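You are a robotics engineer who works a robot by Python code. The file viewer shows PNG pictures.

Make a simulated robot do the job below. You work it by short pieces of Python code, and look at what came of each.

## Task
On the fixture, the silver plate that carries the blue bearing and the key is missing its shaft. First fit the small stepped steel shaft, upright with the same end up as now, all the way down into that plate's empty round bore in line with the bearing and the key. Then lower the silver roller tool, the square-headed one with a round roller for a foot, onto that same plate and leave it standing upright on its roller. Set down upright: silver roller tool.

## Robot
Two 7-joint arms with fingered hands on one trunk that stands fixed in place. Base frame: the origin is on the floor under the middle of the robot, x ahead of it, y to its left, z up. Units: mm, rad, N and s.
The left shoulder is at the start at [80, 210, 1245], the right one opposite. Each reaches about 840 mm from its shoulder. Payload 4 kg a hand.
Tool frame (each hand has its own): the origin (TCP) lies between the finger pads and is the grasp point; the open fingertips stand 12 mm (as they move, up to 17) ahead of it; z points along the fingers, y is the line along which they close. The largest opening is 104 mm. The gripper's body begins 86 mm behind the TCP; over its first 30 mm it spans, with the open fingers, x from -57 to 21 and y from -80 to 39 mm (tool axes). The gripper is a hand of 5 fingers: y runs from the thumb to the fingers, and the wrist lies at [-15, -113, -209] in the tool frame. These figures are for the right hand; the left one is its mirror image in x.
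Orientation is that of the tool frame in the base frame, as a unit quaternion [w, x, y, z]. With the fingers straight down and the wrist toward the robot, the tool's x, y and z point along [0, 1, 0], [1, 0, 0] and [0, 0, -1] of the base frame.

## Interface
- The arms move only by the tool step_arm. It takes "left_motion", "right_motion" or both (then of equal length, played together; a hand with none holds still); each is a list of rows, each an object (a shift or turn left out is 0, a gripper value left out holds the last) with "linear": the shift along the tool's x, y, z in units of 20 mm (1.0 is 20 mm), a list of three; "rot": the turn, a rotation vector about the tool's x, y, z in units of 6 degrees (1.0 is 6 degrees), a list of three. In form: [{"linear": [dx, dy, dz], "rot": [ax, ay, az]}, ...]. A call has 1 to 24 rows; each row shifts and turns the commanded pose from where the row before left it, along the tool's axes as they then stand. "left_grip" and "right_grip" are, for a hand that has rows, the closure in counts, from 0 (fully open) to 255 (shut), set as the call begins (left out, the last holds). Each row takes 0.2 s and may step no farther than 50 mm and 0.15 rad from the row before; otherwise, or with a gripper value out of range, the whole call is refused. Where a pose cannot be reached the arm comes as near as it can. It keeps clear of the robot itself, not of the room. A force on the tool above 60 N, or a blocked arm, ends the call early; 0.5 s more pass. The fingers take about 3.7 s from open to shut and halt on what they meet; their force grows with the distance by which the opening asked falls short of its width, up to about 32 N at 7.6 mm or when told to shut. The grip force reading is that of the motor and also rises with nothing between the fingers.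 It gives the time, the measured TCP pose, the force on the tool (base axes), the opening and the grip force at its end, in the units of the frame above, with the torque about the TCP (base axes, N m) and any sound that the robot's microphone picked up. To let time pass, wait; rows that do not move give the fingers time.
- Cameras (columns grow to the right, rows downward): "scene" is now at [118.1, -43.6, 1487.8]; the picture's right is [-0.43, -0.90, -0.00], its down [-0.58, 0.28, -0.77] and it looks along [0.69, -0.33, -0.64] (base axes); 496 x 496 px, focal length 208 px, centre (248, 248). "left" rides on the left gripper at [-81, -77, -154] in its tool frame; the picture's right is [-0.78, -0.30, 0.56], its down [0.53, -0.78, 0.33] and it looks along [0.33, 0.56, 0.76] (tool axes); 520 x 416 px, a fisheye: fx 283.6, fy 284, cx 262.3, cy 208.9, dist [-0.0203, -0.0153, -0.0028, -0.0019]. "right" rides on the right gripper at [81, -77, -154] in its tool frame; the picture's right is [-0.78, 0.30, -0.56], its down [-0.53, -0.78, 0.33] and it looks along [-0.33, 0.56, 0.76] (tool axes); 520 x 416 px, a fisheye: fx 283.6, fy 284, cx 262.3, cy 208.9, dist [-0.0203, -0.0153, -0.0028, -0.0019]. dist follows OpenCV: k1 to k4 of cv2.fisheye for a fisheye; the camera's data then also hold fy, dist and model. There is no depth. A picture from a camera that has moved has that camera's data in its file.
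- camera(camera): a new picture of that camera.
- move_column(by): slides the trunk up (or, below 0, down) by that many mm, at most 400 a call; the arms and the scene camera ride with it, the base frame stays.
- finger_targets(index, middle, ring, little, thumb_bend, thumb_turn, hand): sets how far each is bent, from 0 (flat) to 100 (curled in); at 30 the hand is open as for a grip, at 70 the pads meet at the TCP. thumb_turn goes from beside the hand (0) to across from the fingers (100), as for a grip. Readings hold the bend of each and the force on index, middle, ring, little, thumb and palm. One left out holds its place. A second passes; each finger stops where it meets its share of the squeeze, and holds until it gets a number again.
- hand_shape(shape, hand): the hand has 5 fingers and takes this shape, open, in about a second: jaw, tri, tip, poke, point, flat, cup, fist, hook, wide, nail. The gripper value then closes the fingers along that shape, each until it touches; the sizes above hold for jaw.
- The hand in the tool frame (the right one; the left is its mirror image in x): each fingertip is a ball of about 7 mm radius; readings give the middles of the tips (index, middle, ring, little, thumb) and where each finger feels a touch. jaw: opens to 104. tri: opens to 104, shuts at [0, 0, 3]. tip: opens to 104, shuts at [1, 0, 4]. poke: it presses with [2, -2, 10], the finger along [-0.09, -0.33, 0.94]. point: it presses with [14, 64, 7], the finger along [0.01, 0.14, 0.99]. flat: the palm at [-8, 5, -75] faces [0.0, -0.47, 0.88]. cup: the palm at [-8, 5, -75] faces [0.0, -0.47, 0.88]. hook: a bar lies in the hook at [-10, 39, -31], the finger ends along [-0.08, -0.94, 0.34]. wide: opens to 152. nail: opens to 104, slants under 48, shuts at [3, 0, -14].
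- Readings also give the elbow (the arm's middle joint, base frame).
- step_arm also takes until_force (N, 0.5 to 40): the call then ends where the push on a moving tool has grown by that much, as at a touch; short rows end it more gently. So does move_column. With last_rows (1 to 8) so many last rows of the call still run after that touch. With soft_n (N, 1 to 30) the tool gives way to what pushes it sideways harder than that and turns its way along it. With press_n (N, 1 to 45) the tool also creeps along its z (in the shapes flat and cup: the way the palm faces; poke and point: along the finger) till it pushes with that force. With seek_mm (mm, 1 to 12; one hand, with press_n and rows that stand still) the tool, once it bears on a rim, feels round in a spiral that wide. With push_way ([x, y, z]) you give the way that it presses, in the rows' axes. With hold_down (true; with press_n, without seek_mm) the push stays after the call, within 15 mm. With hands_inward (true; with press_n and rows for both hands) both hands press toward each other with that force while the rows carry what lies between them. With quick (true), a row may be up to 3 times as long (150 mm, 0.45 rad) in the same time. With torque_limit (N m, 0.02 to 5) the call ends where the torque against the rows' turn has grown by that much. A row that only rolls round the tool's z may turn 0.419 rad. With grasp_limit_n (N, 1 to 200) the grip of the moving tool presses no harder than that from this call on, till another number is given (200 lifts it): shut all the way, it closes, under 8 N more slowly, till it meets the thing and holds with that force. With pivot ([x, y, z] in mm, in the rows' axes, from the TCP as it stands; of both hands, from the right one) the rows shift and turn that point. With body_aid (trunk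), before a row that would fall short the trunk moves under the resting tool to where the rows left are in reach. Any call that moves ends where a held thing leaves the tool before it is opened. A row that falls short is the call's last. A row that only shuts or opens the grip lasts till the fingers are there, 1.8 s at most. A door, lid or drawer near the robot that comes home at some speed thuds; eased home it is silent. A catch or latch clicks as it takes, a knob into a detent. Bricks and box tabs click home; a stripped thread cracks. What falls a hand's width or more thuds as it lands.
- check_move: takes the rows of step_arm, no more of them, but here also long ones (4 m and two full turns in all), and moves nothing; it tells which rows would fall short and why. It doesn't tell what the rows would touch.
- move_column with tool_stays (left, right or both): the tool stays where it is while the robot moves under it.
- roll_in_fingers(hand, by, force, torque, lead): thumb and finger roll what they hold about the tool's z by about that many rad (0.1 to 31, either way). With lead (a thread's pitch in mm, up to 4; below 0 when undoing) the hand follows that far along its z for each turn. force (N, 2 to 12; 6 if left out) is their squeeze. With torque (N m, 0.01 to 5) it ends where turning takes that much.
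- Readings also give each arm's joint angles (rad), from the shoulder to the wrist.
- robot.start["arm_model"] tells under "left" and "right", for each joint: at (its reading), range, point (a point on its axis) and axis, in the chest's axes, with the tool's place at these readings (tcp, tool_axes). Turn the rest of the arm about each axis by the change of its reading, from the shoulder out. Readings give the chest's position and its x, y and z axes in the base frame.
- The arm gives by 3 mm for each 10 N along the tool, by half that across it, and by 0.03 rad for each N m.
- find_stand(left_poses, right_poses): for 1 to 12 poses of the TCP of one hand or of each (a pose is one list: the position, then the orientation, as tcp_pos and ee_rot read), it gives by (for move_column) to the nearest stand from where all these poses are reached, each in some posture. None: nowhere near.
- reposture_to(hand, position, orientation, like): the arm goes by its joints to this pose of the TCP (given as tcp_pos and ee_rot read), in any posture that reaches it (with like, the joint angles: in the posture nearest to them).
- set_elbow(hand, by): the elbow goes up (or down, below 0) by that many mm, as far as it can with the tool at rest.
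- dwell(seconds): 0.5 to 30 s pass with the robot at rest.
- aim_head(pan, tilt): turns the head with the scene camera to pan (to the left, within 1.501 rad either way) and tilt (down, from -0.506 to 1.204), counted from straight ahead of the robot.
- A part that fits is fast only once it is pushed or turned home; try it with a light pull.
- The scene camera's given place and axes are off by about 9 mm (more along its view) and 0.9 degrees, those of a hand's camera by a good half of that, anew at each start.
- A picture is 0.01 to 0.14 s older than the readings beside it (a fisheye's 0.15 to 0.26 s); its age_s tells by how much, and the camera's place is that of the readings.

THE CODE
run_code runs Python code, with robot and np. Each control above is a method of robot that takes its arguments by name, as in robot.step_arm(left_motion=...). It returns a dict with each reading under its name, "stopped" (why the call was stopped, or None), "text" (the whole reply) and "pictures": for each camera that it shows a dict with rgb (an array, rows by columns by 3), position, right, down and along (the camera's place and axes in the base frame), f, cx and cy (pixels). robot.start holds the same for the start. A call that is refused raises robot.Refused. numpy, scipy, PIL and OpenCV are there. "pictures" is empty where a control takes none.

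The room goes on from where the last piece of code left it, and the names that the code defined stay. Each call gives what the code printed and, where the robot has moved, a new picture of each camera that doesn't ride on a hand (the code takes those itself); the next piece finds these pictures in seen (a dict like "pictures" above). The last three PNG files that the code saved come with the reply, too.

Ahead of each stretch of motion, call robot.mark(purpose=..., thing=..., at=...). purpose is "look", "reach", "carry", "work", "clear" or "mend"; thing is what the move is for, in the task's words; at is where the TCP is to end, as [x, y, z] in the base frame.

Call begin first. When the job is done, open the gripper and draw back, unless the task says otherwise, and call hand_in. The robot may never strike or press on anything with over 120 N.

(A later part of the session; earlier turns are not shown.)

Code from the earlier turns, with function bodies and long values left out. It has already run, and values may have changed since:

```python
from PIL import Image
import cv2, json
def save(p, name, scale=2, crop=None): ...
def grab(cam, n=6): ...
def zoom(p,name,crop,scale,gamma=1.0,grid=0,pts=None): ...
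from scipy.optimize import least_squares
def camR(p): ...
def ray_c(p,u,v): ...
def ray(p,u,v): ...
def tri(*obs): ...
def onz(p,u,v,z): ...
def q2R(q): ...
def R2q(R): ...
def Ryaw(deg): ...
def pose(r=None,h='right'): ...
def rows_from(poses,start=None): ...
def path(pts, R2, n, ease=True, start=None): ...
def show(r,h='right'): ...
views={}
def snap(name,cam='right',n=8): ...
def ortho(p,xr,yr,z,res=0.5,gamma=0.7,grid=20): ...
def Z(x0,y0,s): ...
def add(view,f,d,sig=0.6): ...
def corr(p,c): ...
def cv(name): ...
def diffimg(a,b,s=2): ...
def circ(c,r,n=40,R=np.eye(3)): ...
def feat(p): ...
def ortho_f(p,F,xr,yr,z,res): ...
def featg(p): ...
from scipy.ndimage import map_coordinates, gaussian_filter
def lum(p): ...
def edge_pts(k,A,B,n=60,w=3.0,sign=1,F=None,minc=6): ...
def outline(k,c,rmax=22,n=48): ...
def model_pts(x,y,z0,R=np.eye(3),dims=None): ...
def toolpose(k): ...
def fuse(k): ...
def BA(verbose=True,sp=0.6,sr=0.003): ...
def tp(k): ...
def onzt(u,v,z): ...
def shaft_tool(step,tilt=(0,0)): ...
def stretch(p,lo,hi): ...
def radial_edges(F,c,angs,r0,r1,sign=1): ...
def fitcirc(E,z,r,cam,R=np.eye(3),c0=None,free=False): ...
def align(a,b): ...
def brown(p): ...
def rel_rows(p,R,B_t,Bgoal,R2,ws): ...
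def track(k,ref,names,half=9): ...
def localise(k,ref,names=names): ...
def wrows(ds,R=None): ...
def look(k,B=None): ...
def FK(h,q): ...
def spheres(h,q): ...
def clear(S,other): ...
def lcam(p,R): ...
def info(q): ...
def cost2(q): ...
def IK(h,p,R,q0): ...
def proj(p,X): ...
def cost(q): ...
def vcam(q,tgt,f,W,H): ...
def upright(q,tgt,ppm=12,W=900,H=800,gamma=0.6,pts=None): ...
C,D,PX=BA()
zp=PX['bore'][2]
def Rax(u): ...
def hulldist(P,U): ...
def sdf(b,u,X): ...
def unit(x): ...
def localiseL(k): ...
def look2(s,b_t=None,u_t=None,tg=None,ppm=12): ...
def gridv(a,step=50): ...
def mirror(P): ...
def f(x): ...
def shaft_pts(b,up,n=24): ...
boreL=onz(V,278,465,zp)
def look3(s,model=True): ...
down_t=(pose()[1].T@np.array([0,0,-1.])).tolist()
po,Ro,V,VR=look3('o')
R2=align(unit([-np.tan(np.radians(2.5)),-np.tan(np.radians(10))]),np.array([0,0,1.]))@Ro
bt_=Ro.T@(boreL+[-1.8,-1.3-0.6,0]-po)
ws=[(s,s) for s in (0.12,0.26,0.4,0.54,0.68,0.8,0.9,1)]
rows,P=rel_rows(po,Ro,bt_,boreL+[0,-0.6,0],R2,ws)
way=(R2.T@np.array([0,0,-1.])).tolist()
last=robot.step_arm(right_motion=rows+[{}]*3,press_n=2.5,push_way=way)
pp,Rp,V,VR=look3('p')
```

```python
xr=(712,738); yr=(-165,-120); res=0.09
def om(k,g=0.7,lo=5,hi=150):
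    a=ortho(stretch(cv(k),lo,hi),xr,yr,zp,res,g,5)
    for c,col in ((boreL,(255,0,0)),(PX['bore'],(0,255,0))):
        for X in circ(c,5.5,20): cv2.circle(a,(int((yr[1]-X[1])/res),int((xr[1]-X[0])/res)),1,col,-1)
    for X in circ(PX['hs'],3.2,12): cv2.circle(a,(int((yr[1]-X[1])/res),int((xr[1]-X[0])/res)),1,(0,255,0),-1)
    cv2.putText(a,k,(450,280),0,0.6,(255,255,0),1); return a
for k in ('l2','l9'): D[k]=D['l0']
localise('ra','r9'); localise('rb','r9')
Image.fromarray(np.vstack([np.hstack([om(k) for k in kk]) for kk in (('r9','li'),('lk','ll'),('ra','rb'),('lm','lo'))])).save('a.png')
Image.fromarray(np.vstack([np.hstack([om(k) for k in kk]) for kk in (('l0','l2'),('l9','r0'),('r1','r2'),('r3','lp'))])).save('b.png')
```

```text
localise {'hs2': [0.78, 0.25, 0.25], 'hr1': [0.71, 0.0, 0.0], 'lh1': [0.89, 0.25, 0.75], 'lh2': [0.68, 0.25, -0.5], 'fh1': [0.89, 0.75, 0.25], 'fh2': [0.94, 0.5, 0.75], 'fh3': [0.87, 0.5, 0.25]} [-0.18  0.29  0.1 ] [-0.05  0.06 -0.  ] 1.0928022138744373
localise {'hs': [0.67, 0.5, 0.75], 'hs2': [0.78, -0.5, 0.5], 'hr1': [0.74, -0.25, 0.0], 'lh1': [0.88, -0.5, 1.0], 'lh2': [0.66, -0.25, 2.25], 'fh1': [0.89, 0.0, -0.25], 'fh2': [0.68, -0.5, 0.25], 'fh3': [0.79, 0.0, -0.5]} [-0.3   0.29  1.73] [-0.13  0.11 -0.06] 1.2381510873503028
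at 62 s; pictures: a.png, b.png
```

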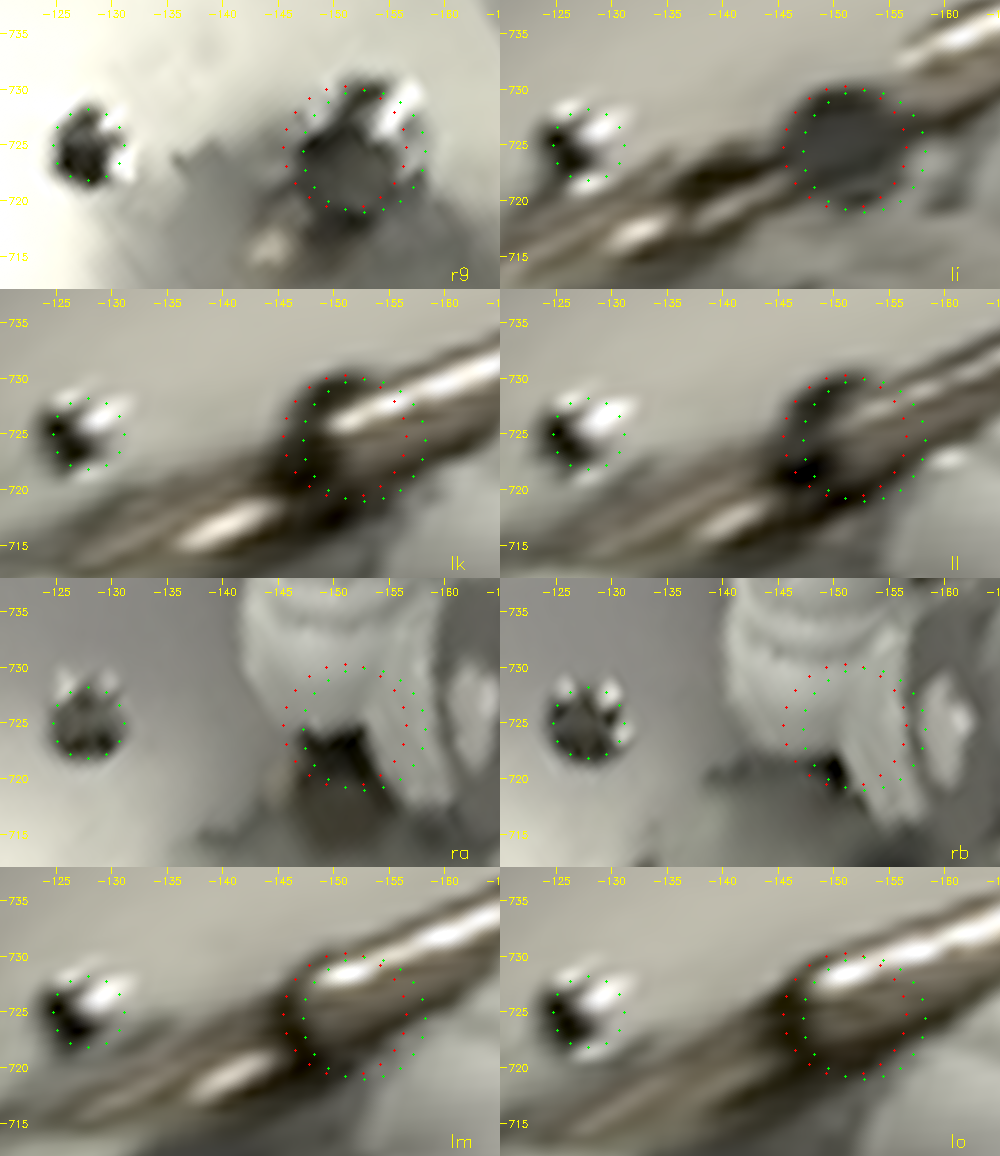

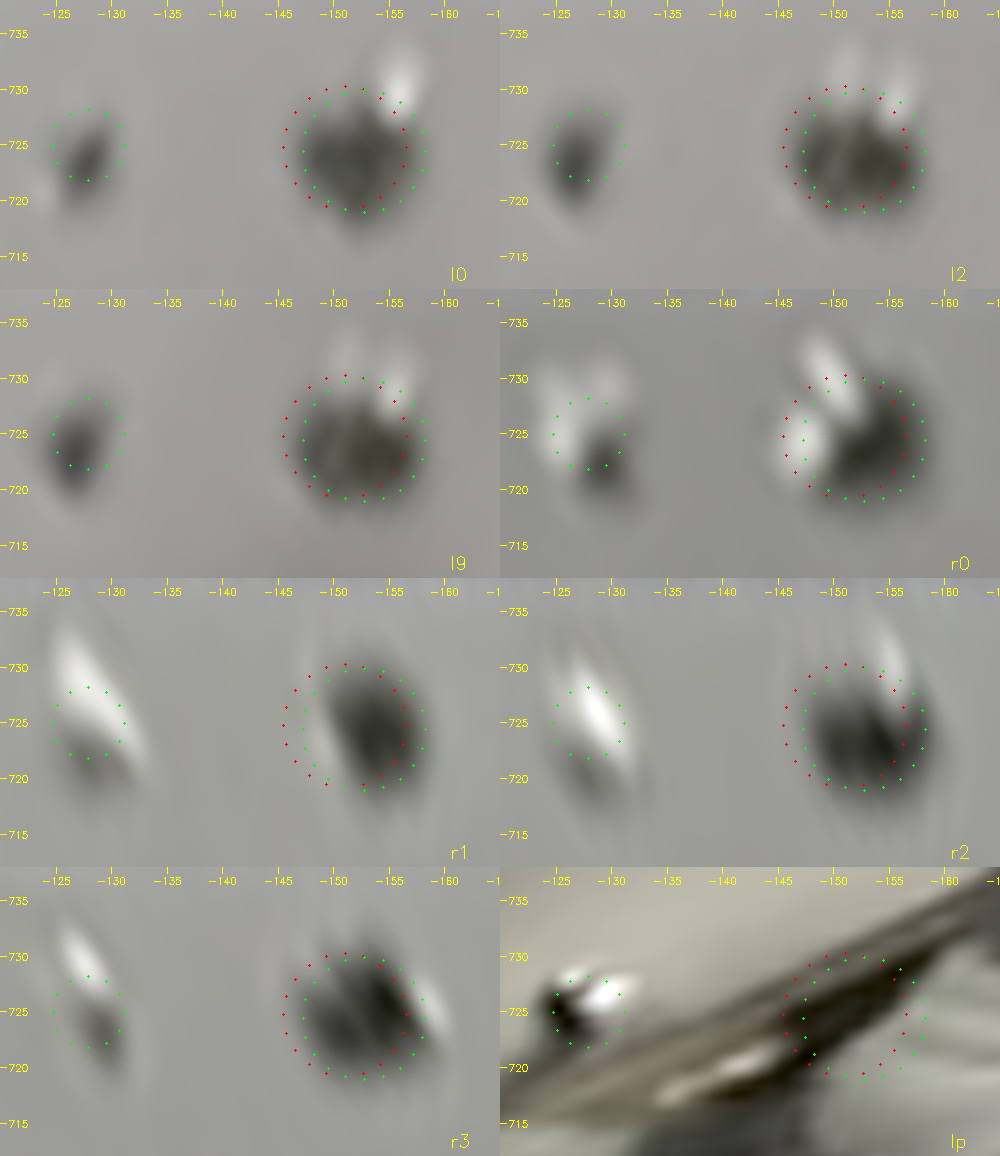

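```python
down_t=(pose()[1].T@np.array([0,0,-1.])).tolist()
last=robot.step_arm(right_motion=wrows([[-0.3,-0.2,0.2]]+[[-0.3,-0.22,0]]*5+[[0,0,0]]*3),press_n=1.2,push_way=down_t); show(last)
pq,Rq,V,VR=look3('q')
```

```text
stopped None t 63.8
  right_tcp_pos [707.7, -156.0, 910.0]
  right_ee_rot [-0.035, 0.616, 0.78, -0.106]
  right_ft_force [0.2, 0.4, 1.5]
  right_mean force [0.43, -0.02, 1.33]
  right_wrist_torque [0.02, -0.02, 0.03]
  right_grip_width 0.1
  right_grasp_force 10.7
  right_shape tri
  right_bend [70.0, 71.0, 100.0, 100.0, 73.0, 100.0]
  right_finger forces [3.3, 8.3, 0.1, 0.0, 0.1, 0.0]
  right_fingertips [[9.8, 4.9, 4.3], [-9.0, 2.0, 3.1], [-24.5, -3.8, -64.8], [-36.9, -4.5, -70.2], [1.1, 2.4, 0.5]]
  right_touch [[6.8, 12.9, -5.4], [-4.3, 16.2, -5.3], None, None, None]
  right_joint angles [0.14, 1.222, -0.922, 0.527, 0.754, -1.124, 0.035]
  right_elbow [352.9, -266.2, 1130.8]
  right joints allow a turn about the tool's z of [0.873, -0.349]
  chest position [4.2, -0.8, 1244.1]
localise {'hs': [0.76, -0.5, 1.5], 'hr1': [0.88, -0.75, 0.5], 'lh1': [0.81, -0.75, 1.5], 'lh2': [0.98, -0.25, 1.25], 'fh1': [0.9, -0.75, 0.25], 'fh2': [0.91, -1.0, 0.75], 'fh3': [0.94, -0.75, 0.25]} [0.31 0.85 1.4 ] [ 0.08  0.13 -0.02] 0.6746293811426206
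tool [ 708.43 -156.02  908.56] base [-0.59  0.39  0.85] [ 0.04 -0.03  1.  ]
tips [[-14.72   5.07  11.66]
 [-12.74 -13.61  14.87]
 [-14.32  -3.43  16.55]]
at 64 s; pictures: scene, c.png
```

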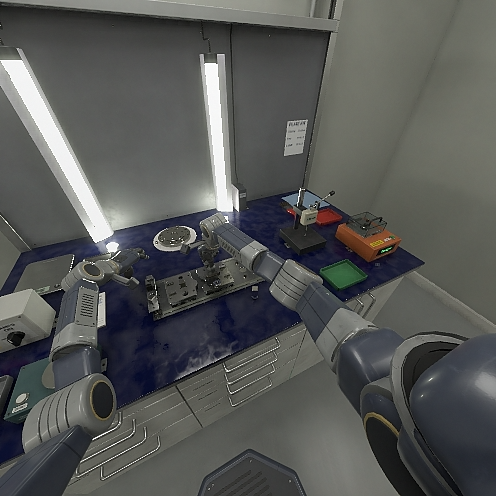

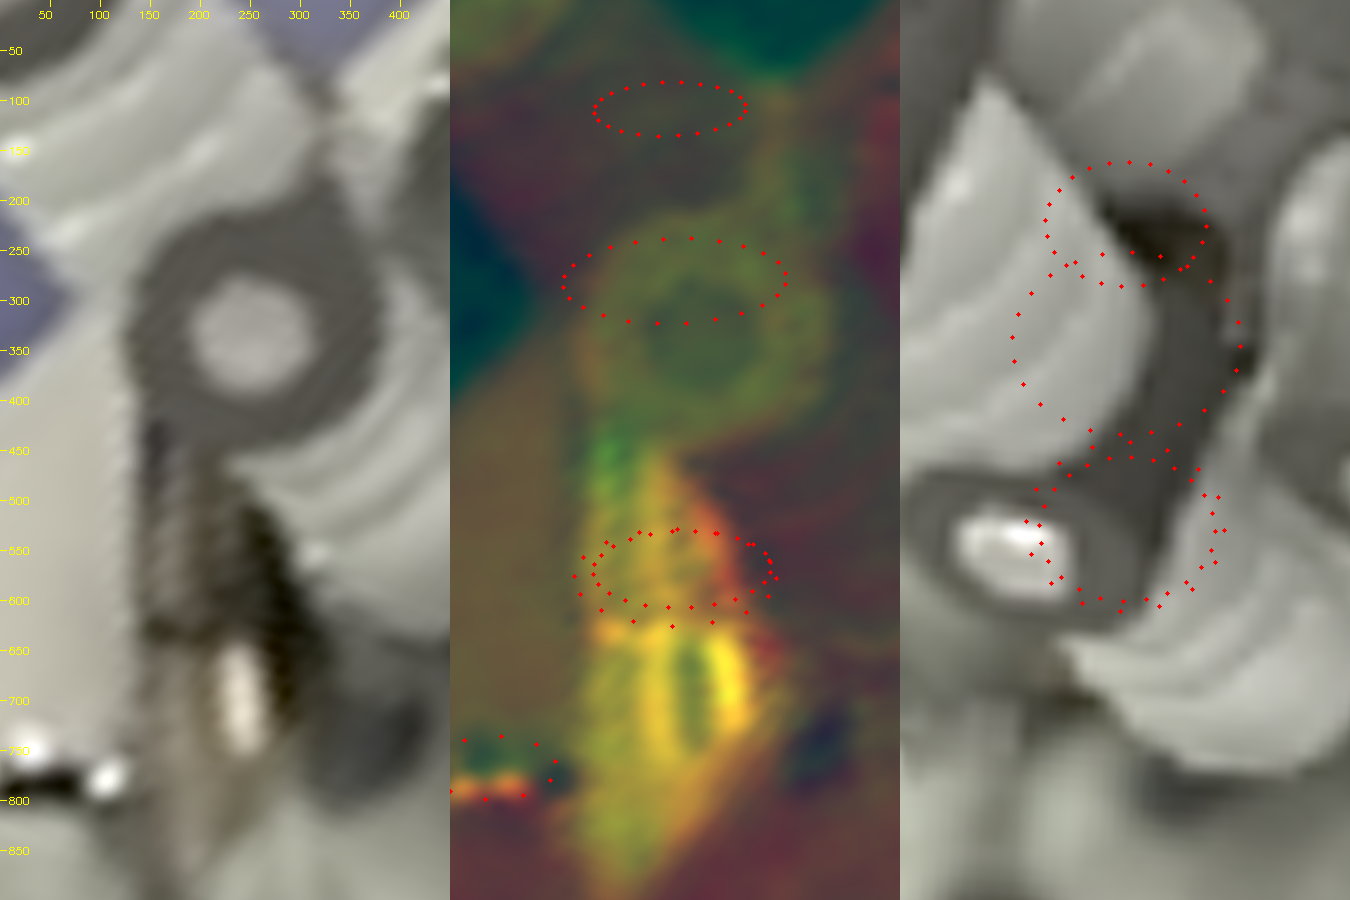

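```python
def strip(ks,name='b.png',lo=5,hi=120):
    tg=boreL+[0,0,2]; pts=circ(boreL,5.6,20)
    A=[upright(stretch(cv(k),lo,hi),tg,16,260,520,0.6,pts[pts[:,1]>boreL[1]-2])[0] for k in ks]; B=[upright(brown(cv(k)),tg,16,260,520,1)[0] for k in ks]
    for a,k in zip(A,ks): cv2.putText(a,k,(5,20),0,0.6,(255,255,0),1)
    Image.fromarray(np.vstack([np.hstack(A),np.hstack(B)])).save(name)
strip(['lm','ln','lo','lp','lq'])
print({k:(D[k][:3].round(2),np.degrees(D[k][3:]).round(2),views[k]['position']) for k in ('lf','li','lm','lo','lp','lq')})
for k in ('lf','li','lk','lm','ln','lo','lp','lq'): print(k,proj(cv(k),[boreL,PX['lb']]).ravel(),cv2.phaseCorrelate(lum(views['lf'])[85:215,400:510].astype(float),lum(views[k])[85:215,400:510].astype(float))[0])
```

```text
{'lf': (array([ 0.19,  0.11, -0.12]), array([-0.  ,  0.08,  0.02]), array([ 619.1,   86.3, 1037.8])), 'li': (array([ 0.1 ,  0.13, -0.04]), array([-0.08,  0.08, -0.03]), array([ 619.5,   85.9, 1037.4])), 'lm': (array([ 0.29,  0.2 , -0.18]), array([-0.02,  0.06, -0.05]), array([ 619.6,   85.9, 1037.3])), 'lo': (array([ 0.25,  0.12, -0.13]), array([-0.04,  0.07, -0.01]), array([ 619.6,   85.9, 1037.4])), 'lp': (array([ 0.21,  0.16, -0.15]), array([-0.01,  0.08, -0.02]), array([ 619.4,   86.1, 1037.5])), 'lq': (array([-0.08, -0.29, -0.79]), array([-0.16,  0.09,  0.01]), array([ 619.6,   86.2, 1037.3]))}
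lf [450.68  37.47 431.44 127.09] (0.0, 0.5)
li [451.17  36.92 431.87 126.66] (0.19494673351633907, 0.12130101344240529)
lk [451.17  36.92 431.76 126.65] (0.15026726216035513, 0.16404935097807538)
lm [451.05  37.02 431.7  126.76] (0.0987031367414346, 0.202937254178579)
ln [451.13  37.06 431.73 126.77] (0.09870040503549404, 0.26900493961255734)
lo [451.06  37.01 431.77 126.8 ] (0.17510739951804766, 0.17611402291083778)
lp [450.98  37.18 431.67 126.84] (0.26196492537867044, 0.22308481770542699)
lq [450.99  37.01 431.64 126.68] (0.2372402238960163, -0.04257450899265791)
at 64 s; pictures: b.png
```

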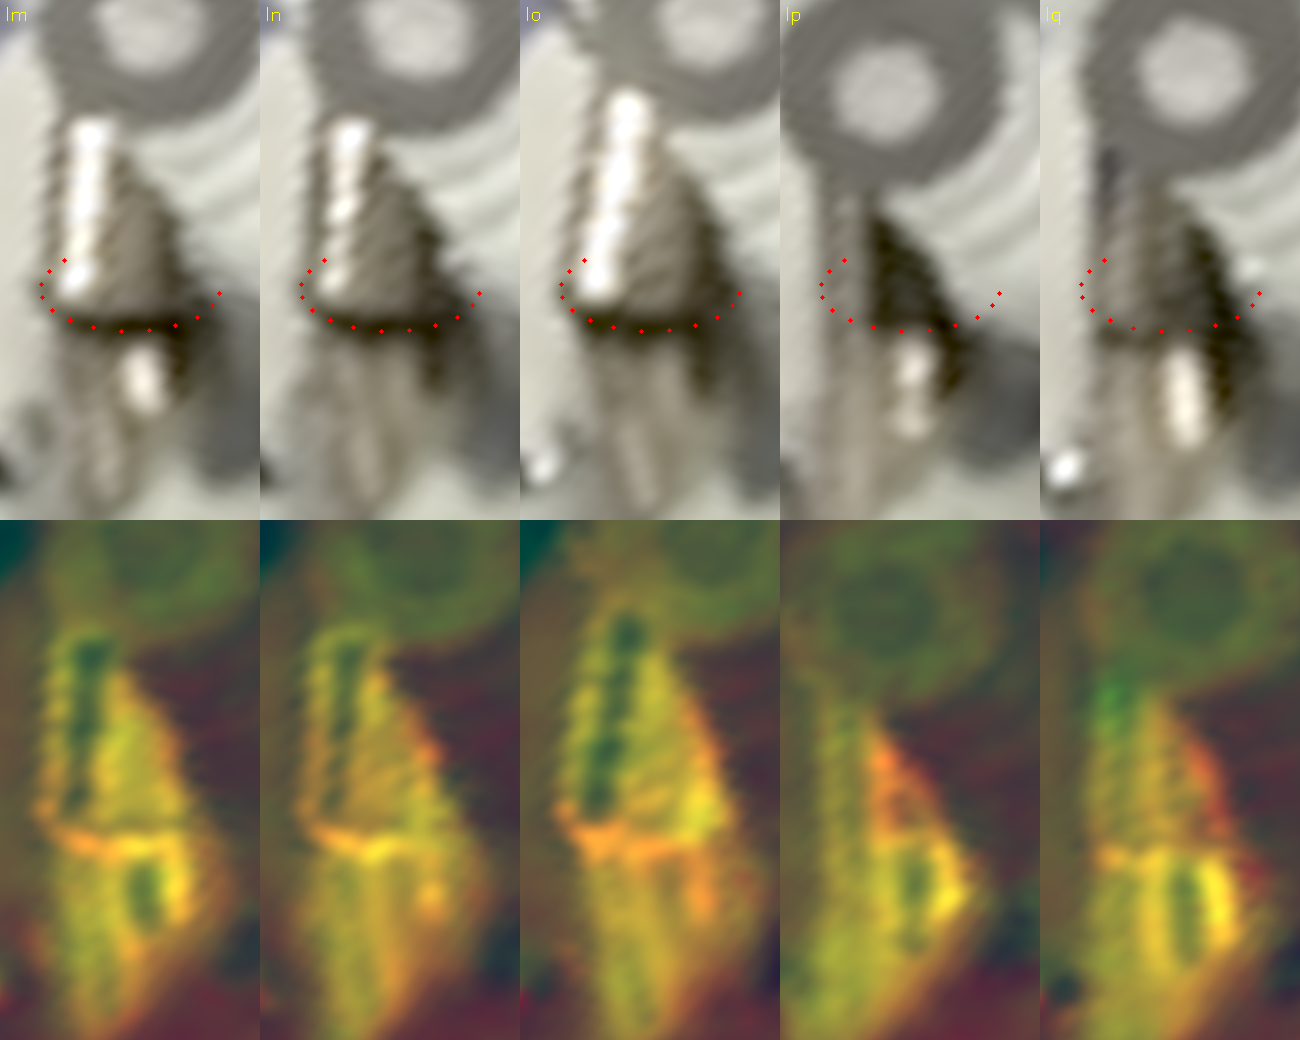

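```python
robot.mark(purpose='mend',thing='small stepped steel shaft',at=pq.round(1).tolist())
last=robot.finger_targets(thumb_bend=62,hand='right'); show(last)
pr,Rr,V,VR=look3('r'); strip(['lo','lp','lq','lr'])
```

```text
stopped None t 65.1
  right_tcp_pos [707.6, -156.4, 909.9]
  right_ee_rot [-0.035, 0.616, 0.78, -0.106]
  right_ft_force [0.5, -0.7, 1.3]
  right_mean force [-0.07, -0.08, 1.53]
  right_wrist_torque [0.0, -0.03, -0.02]
  right_grip_width 3.9
  right_grasp_force 5.2
  right_shape fingers
  right_bend [72.0, 72.0, 100.0, 100.0, 62.0, 100.0]
  right_finger forces [6.1, 4.7, 0.0, 0.0, 0.1, 0.0]
  right_fingertips [[6.7, -2.7, 1.7], [-8.7, 0.1, 0.7], [-24.5, -3.8, -64.8], [-36.9, -4.5, -70.2], [-1.7, -18.0, 2.8]]
  right_touch [[5.5, 8.9, -3.9], [-2.7, 13.4, -5.7], None, None, None]
  right_joint angles [0.14, 1.222, -0.922, 0.525, 0.752, -1.122, 0.035]
  right_elbow [352.9, -266.2, 1130.8]
  chest position [3.8, -1.0, 1244.1]
localise {'hs': [0.7, -0.75, 1.5], 'hr1': [0.88, -0.5, 1.0], 'lh1': [0.85, -0.75, 2.0], 'lh2': [0.95, -0.5, 1.5], 'fh1': [0.91, -0.5, 0.25], 'fh2': [0.93, -0.5, 0.75], 'fh3': [0.71, -0.5, -1.0]} [0.96 1.14 1.31] [0.1  0.03 0.05] 1.0871641190506853
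tool [ 708.31 -156.77  908.69] base [-0.7  -0.35  0.98] [ 0.04 -0.03  1.  ]
tips [[-20.86  -0.04  16.12]
 [-14.31 -14.2   17.69]
 [-33.63 -11.67  18.8 ]]
at 65 s; pictures: scene, c.png, b.png
```

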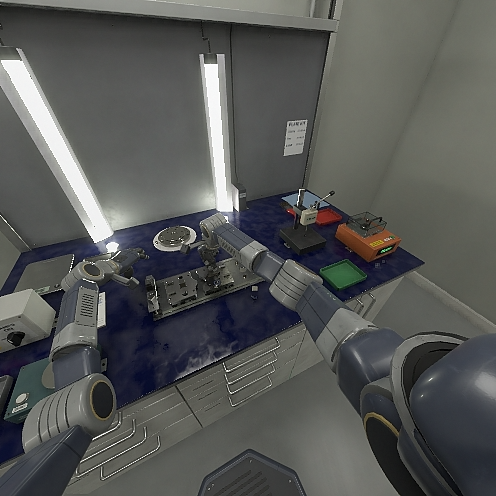

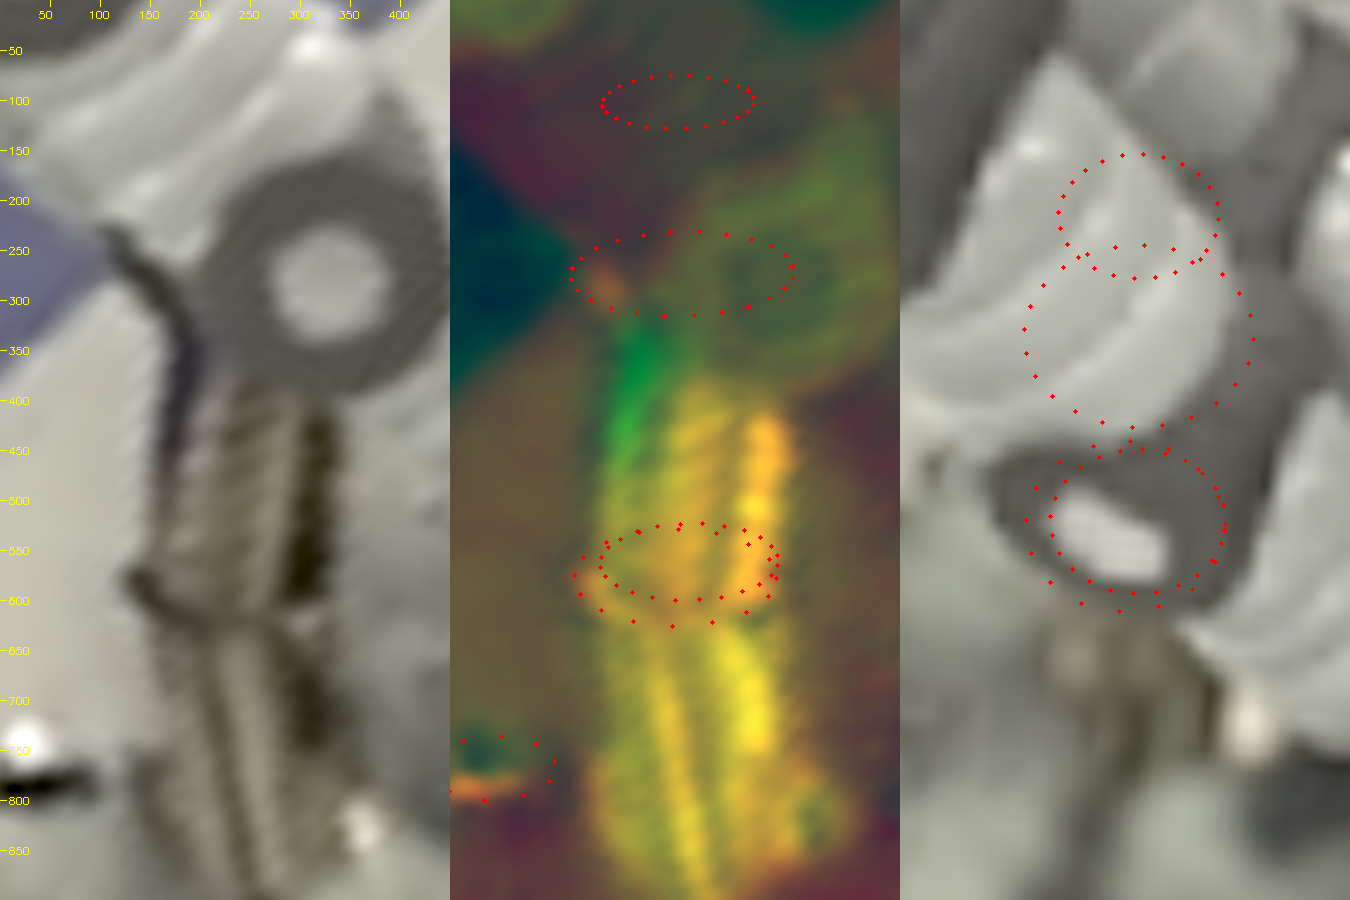

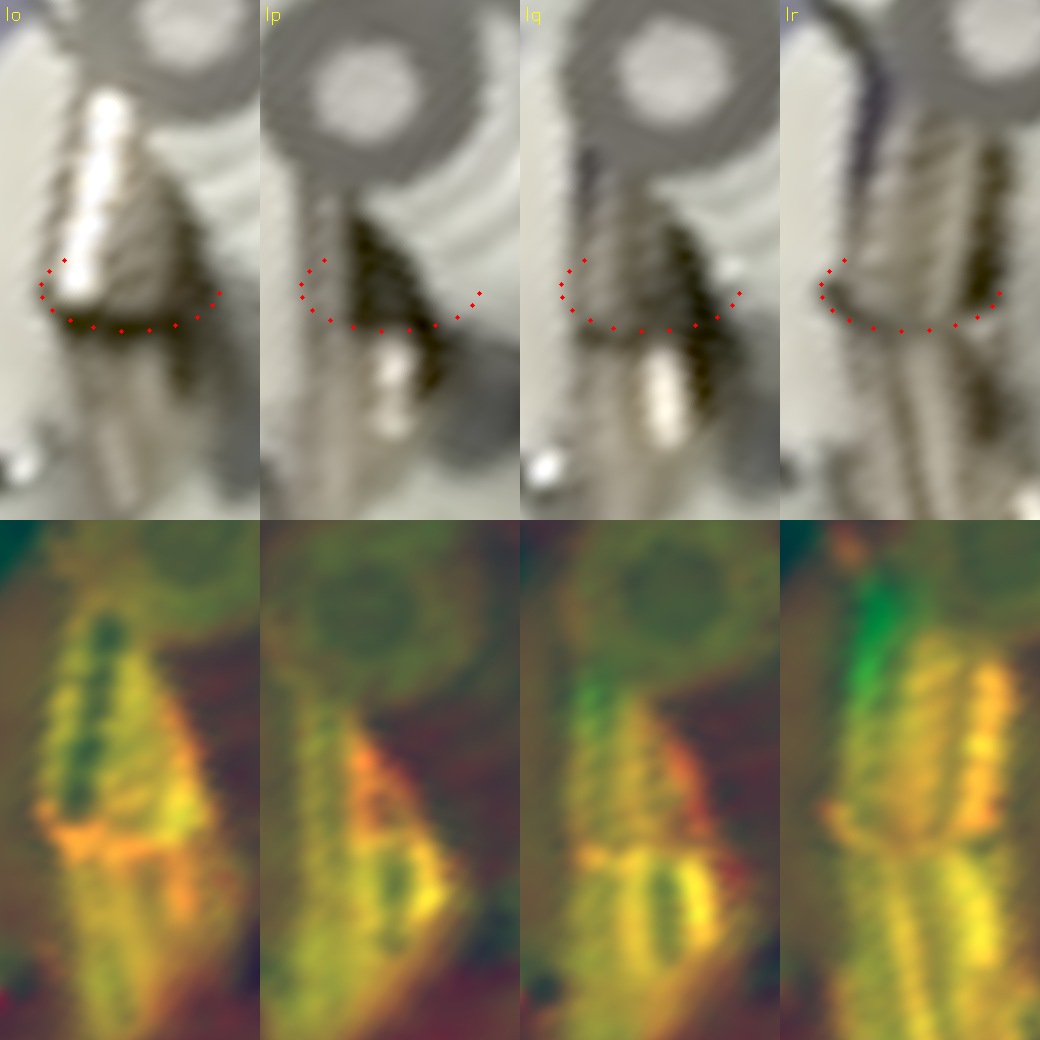

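```python
robot.mark(purpose='work',thing='small stepped steel shaft',at=(pr+[1.8,0.8,-8]).round(1).tolist())
last=robot.step_arm(right_motion=wrows([[0.28,0.13,0]]*6+[[0,0,0]]*3),press_n=1.5,push_way=down_t); show(last)
ps,Rs,V,VR=look3('s',False); strip(['lp','lq','lr','ls'])
```

```text
stopped None t 67.4
  right_tcp_pos [710.5, -153.8, 910.2]
  right_ee_rot [-0.035, 0.616, 0.78, -0.106]
  right_ft_force [-0.4, -0.4, 1.4]
  right_mean force [-0.27, -0.49, 1.42]
  right_wrist_torque [-0.01, -0.05, 0.0]
  right_grip_width 5.7
  right_grasp_force 6.9
  right_shape fingers
  right_bend [71.0, 73.0, 100.0, 100.0, 62.0, 100.0]
  right_finger forces [6.8, 6.7, 0.0, 0.1, 0.0, 0.1]
  right_fingertips [[8.3, 0.1, 2.9], [-9.1, -3.4, 0.0], [-24.5, -3.8, -64.8], [-36.9, -4.5, -70.2], [-1.7, -18.0, 2.8]]
  right_touch [[4.7, 12.7, -13.9], [-2.5, 16.2, -11.6], None, None, None]
  right_joint angles [0.129, 1.23, -0.918, 0.504, 0.756, -1.119, 0.03]
  right_elbow [352.2, -262.6, 1130.0]
  right joints allow a turn about the tool's z of [0.873, -0.349]
  chest position [4.0, -1.0, 1244.1]
localise {'hs': [0.73, 0.0, 1.25], 'hr1': [0.9, -0.5, 0.5], 'lh1': [0.8, -0.5, 1.75], 'lh2': [0.95, -0.25, 1.25], 'fh1': [0.9, -0.5, 0.25], 'fh2': [0.95, -0.75, 0.75], 'fh3': [0.92, -0.75, 0.75]} [0.16 1.1  1.3 ] [ 0.09  0.15 -0.03] 0.705064178618101
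tool [ 710.9  -155.36  909.18] base [1.86 1.   1.43] [ 0.04 -0.03  1.  ]
tips [[-16.21   3.39  14.73]
 [-14.84 -13.85  19.65]
 [-31.05 -10.25  19.35]]
at 67 s; pictures: scene, c.png, b.png
```

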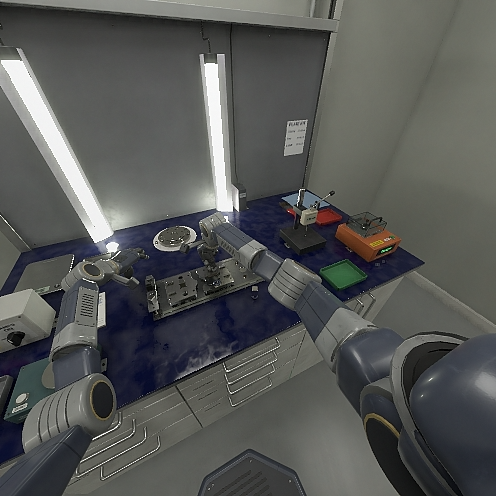

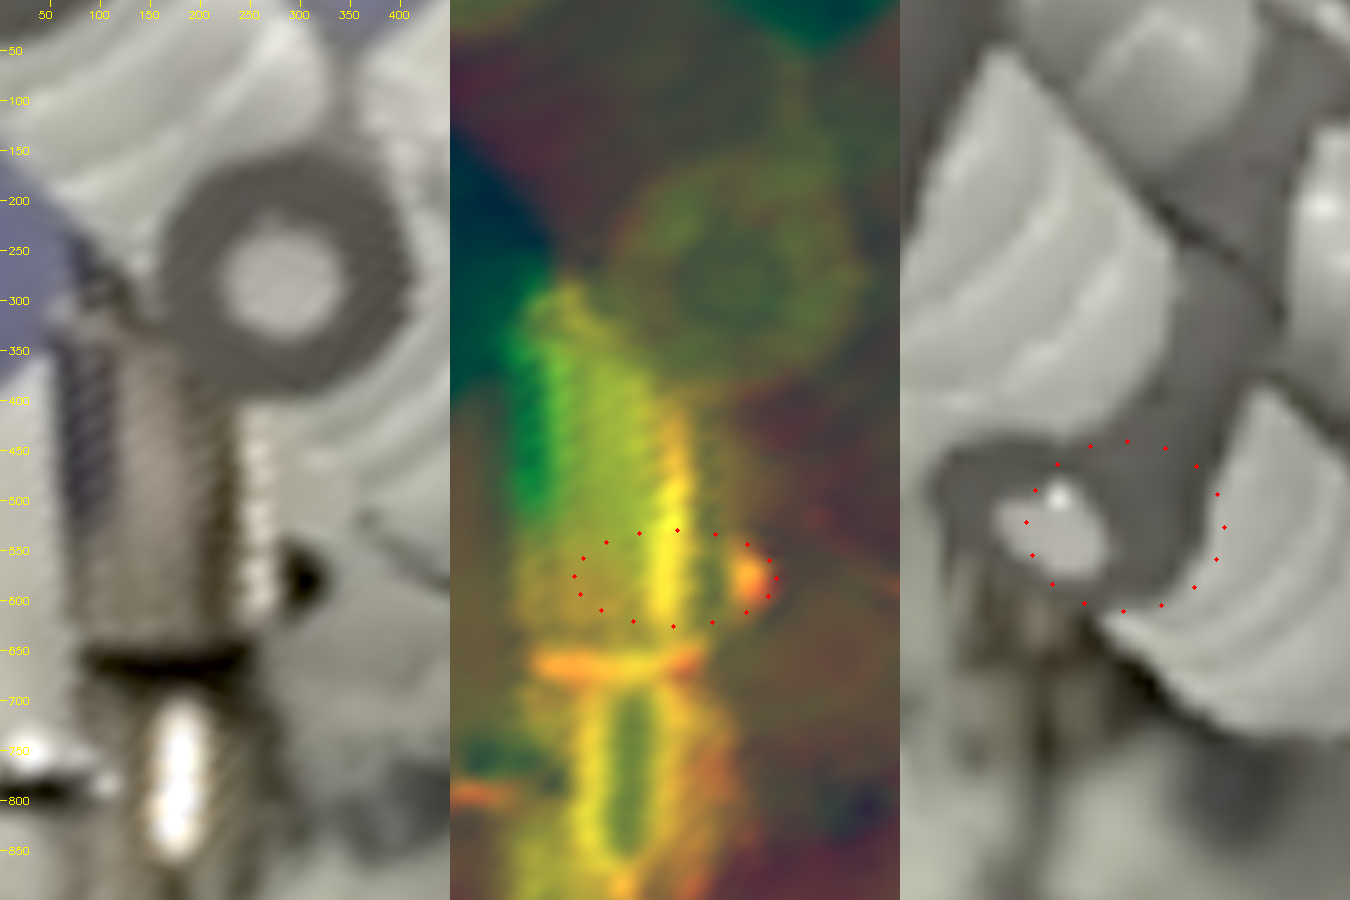

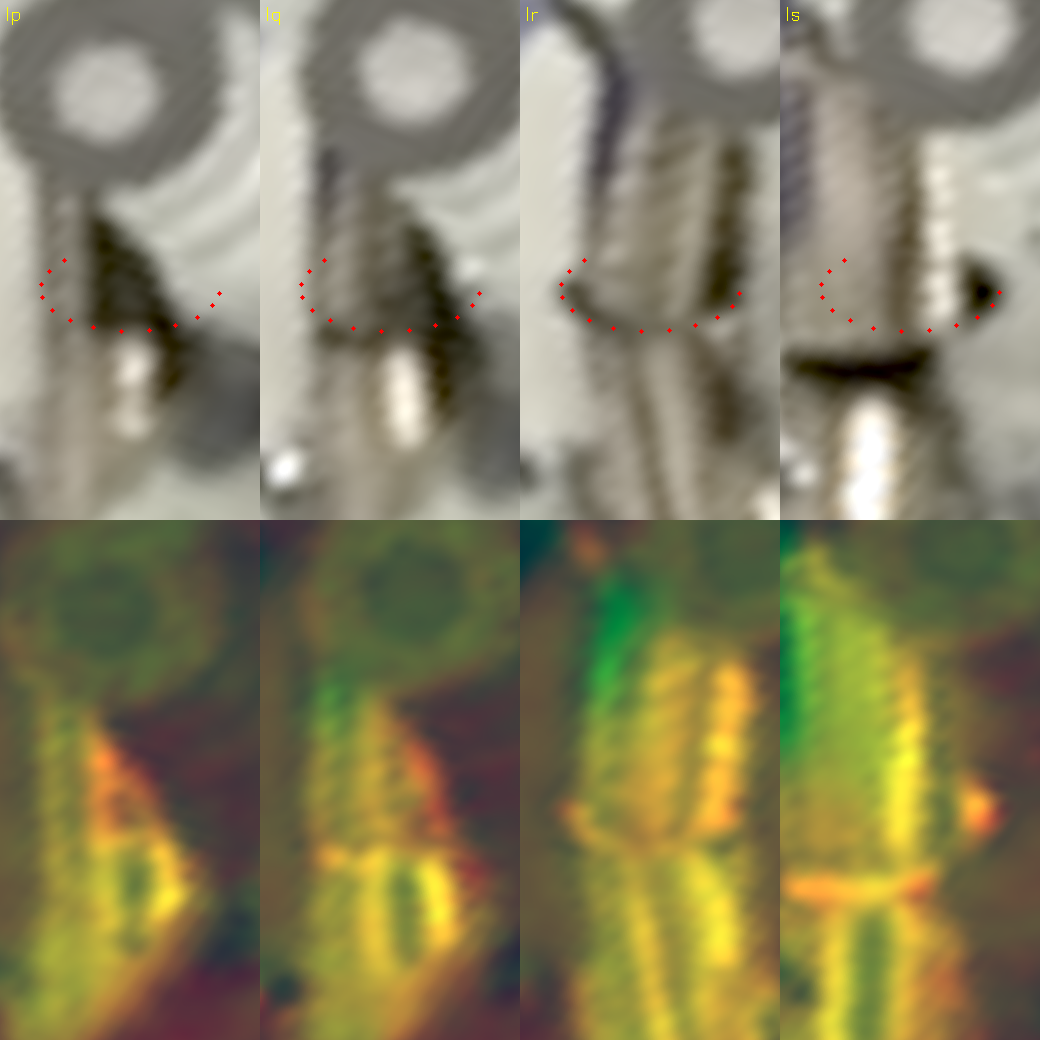

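```python
import io
def prof(k,z,s=0,half=1.0):
    q=cv(k); a=boreL-q['position']; a[2]=0; a/=np.linalg.norm(a); r=np.cross(a,[0,0,1.]); t=np.arange(-13,11,0.1); out=[]
    for dz in np.linspace(-half,half,9):
        uv=proj(q,boreL-a*s+np.outer(t,r)+[0,0,z+dz]); out.append([map_coordinates(q['rgb'][...,c],[uv[:,1],uv[:,0]],order=3) for c in range(3)])
    return t,np.mean(out,0)
img=np.full((1000,1200,3),255,np.uint8)
def plot(i,items):
    y0=i*250+240
    for t in range(-12,11): cv2.line(img,(int(650+t*48),y0-235),(int(650+t*48),y0),(225,225,225),1); cv2.putText(img,str(t),(int(645+t*48),y0+8),0,0.35,(0,0,0),1)
    for j,(k,z,s,h) in enumerate(items):
        t,P=prof(k,z,s,h); col=[(255,0,0),(0,150,0),(0,0,255),(200,0,200)][j]
        cv2.polylines(img,[np.c_[650+t*48,y0-P.mean(0)*1.4].astype(np.int32)],False,col,2); cv2.polylines(img,[np.c_[650+t*48,y0-(P[0]-P[1])/P.mean(0)*600-15].astype(np.int32)],False,col,1); cv2.putText(img,k,(5,y0-200+20*j),0,0.6,col,1)
plot(0,[('li',0,0,.5),('lk',0,0,.5),('ll',0,0,.5),('ls',0,0,.5)])
plot(1,[('ls',6,4,2),('ls',10,4,2)])
plot(2,[('lr',3,0,1.5),('lr',6,0,1.5),('lq',3,0,1.5),('lp',3,0,1.5)])
plot(3,[('li',7,0,1),('lm',2,0,1),('ln',2,0,1),('lo',2,0,1)])
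Image.fromarray(img).save('a.png')
tg=boreL+[2,2,10]
a,V=upright(stretch(cv('ls'),5,150),tg,14,600,900,0.7); c,VR=upright(stretch(cv('rs'),5,140),tg,14,600,900,0.6)
Image.fromarray(np.hstack([gridv(a),gridv(c)])).save('c.png')
```

```text
at 67 s; pictures: a.png, c.png
```

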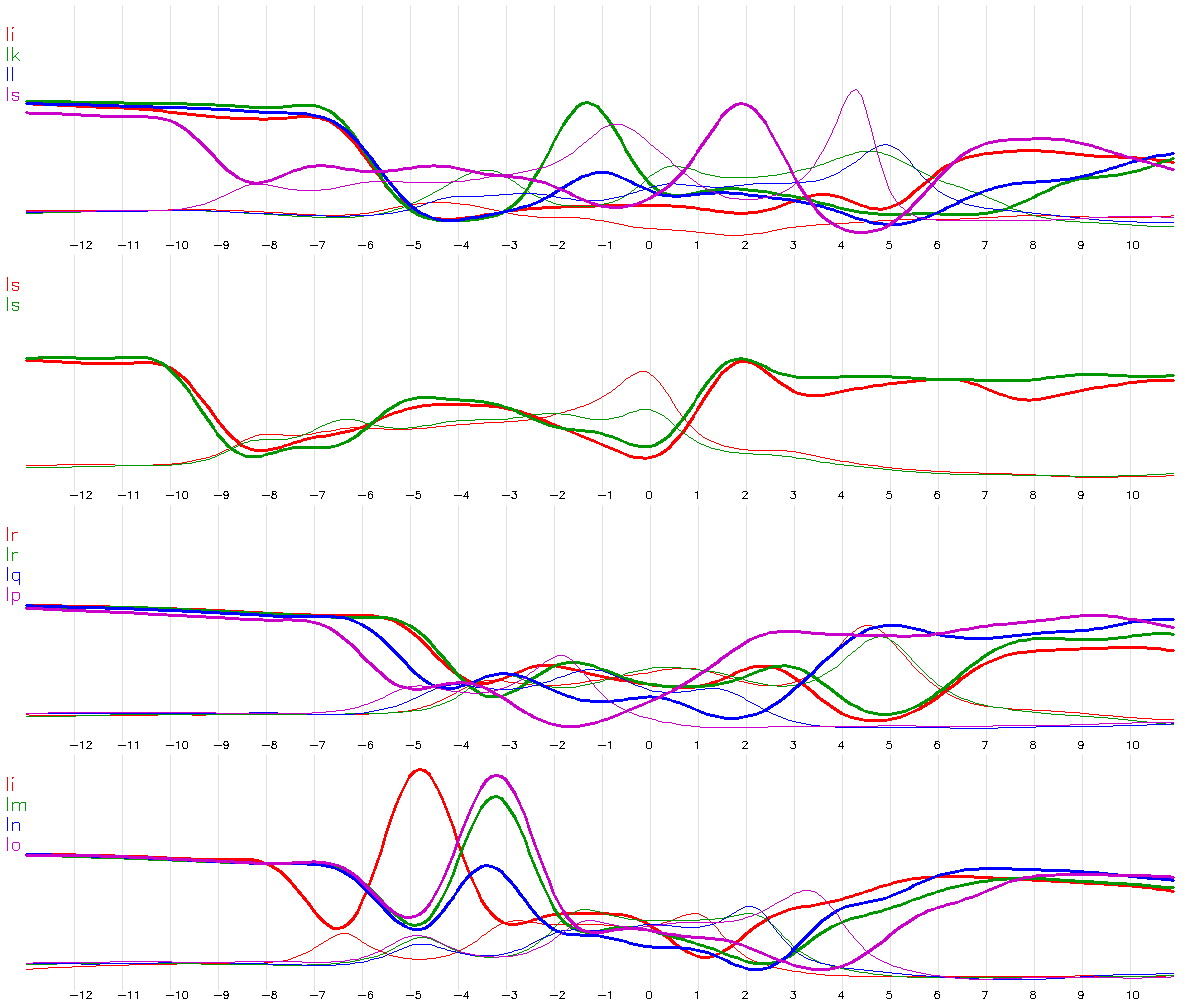

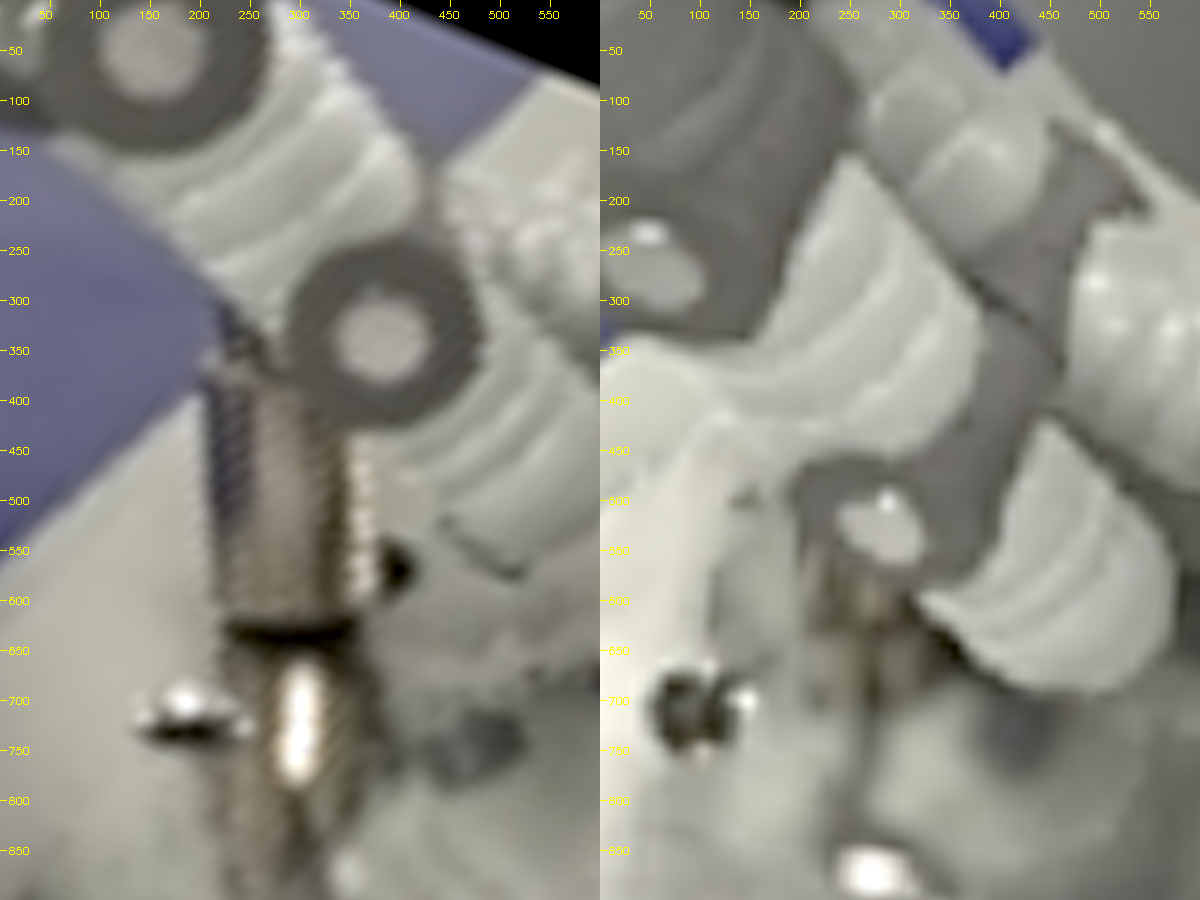

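```python
L1,L2,RB=18.0,28.0,6.0
def shaft_pts(b,up,n=24):
    R=Rax(up); return np.vstack([circ(b,RB,n,R),circ(b+L1*up,RB,n,R),circ(b+L2*up,4.0,n,R)])
boreR=np.array([724.5,-152.3,zp]); dLR=boreL-boreR
tw=np.array(last['right_touch'][:2])@Rs.T+ps+dLR; print('touch',tw-boreL)
def f(x):
    b=x[:3]+boreL; u=unit(x[3:5]); P=shaft_pts(b,u,60)
    return np.r_[hulldist(proj(V,P[:120]),[(198,400),(204,500),(211,590),(374,470),(379,570),(250,620),(290,622),(340,617)])/5,
        hulldist(proj(V,mirror(P[:60])),[(250,648),(295,658),(340,648)])/8,
        hulldist(proj(VR,P[:120]-dLR),[(203,570),(235,625),(275,634)])/10,
        sdf(b,u,tw)/1.0]
S=least_squares(f,[1.3,4.9,0.4,0.05,-0.1]); print(S.x,S.fun,np.sqrt(np.diag(np.linalg.inv(S.jac.T@S.jac))))
bw=S.x[:3]+boreL; uw=unit(S.x[3:5]); print('tilt',np.degrees(uw[:2]),'top',bw+L2*uw-boreL,'touch h',(tw-bw)@uw)
M=shaft_pts(bw,uw); pts=np.vstack([M,mirror(M[:24]),tw])
a,_=upright(stretch(cv('ls'),5,150),tg,14,600,900,0.7,pts); c,_=upright(stretch(cv('rs'),5,140),tg,14,600,900,0.6,pts-dLR)
Image.fromarray(np.hstack([a,c])).save('c.png')
print('cams',cv('rs')['position'],cv('ls')['position'])
```

```text
touch [[-0.08  6.02 28.79]
 [ 4.56 -0.47 26.39]]
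[ 0.49  6.2   0.64  0.1  -0.1 ] [ 0.21  0.22 -0.08  0.17  0.24 -0.62 -0.79 -0.37 -0.43 -0.41 -0.84  0.28  1.6   1.39  0.18  0.2 ] [0.27 0.32 0.25 0.03 0.03]
tilt [ 5.72 -5.71] top [ 3.29  3.41 28.36] touch h [27.83 26.57]
cams [ 643.45  -73.66 1076.42] [ 619.67   86.57 1030.89]
at 67 s; pictures: c.png
```

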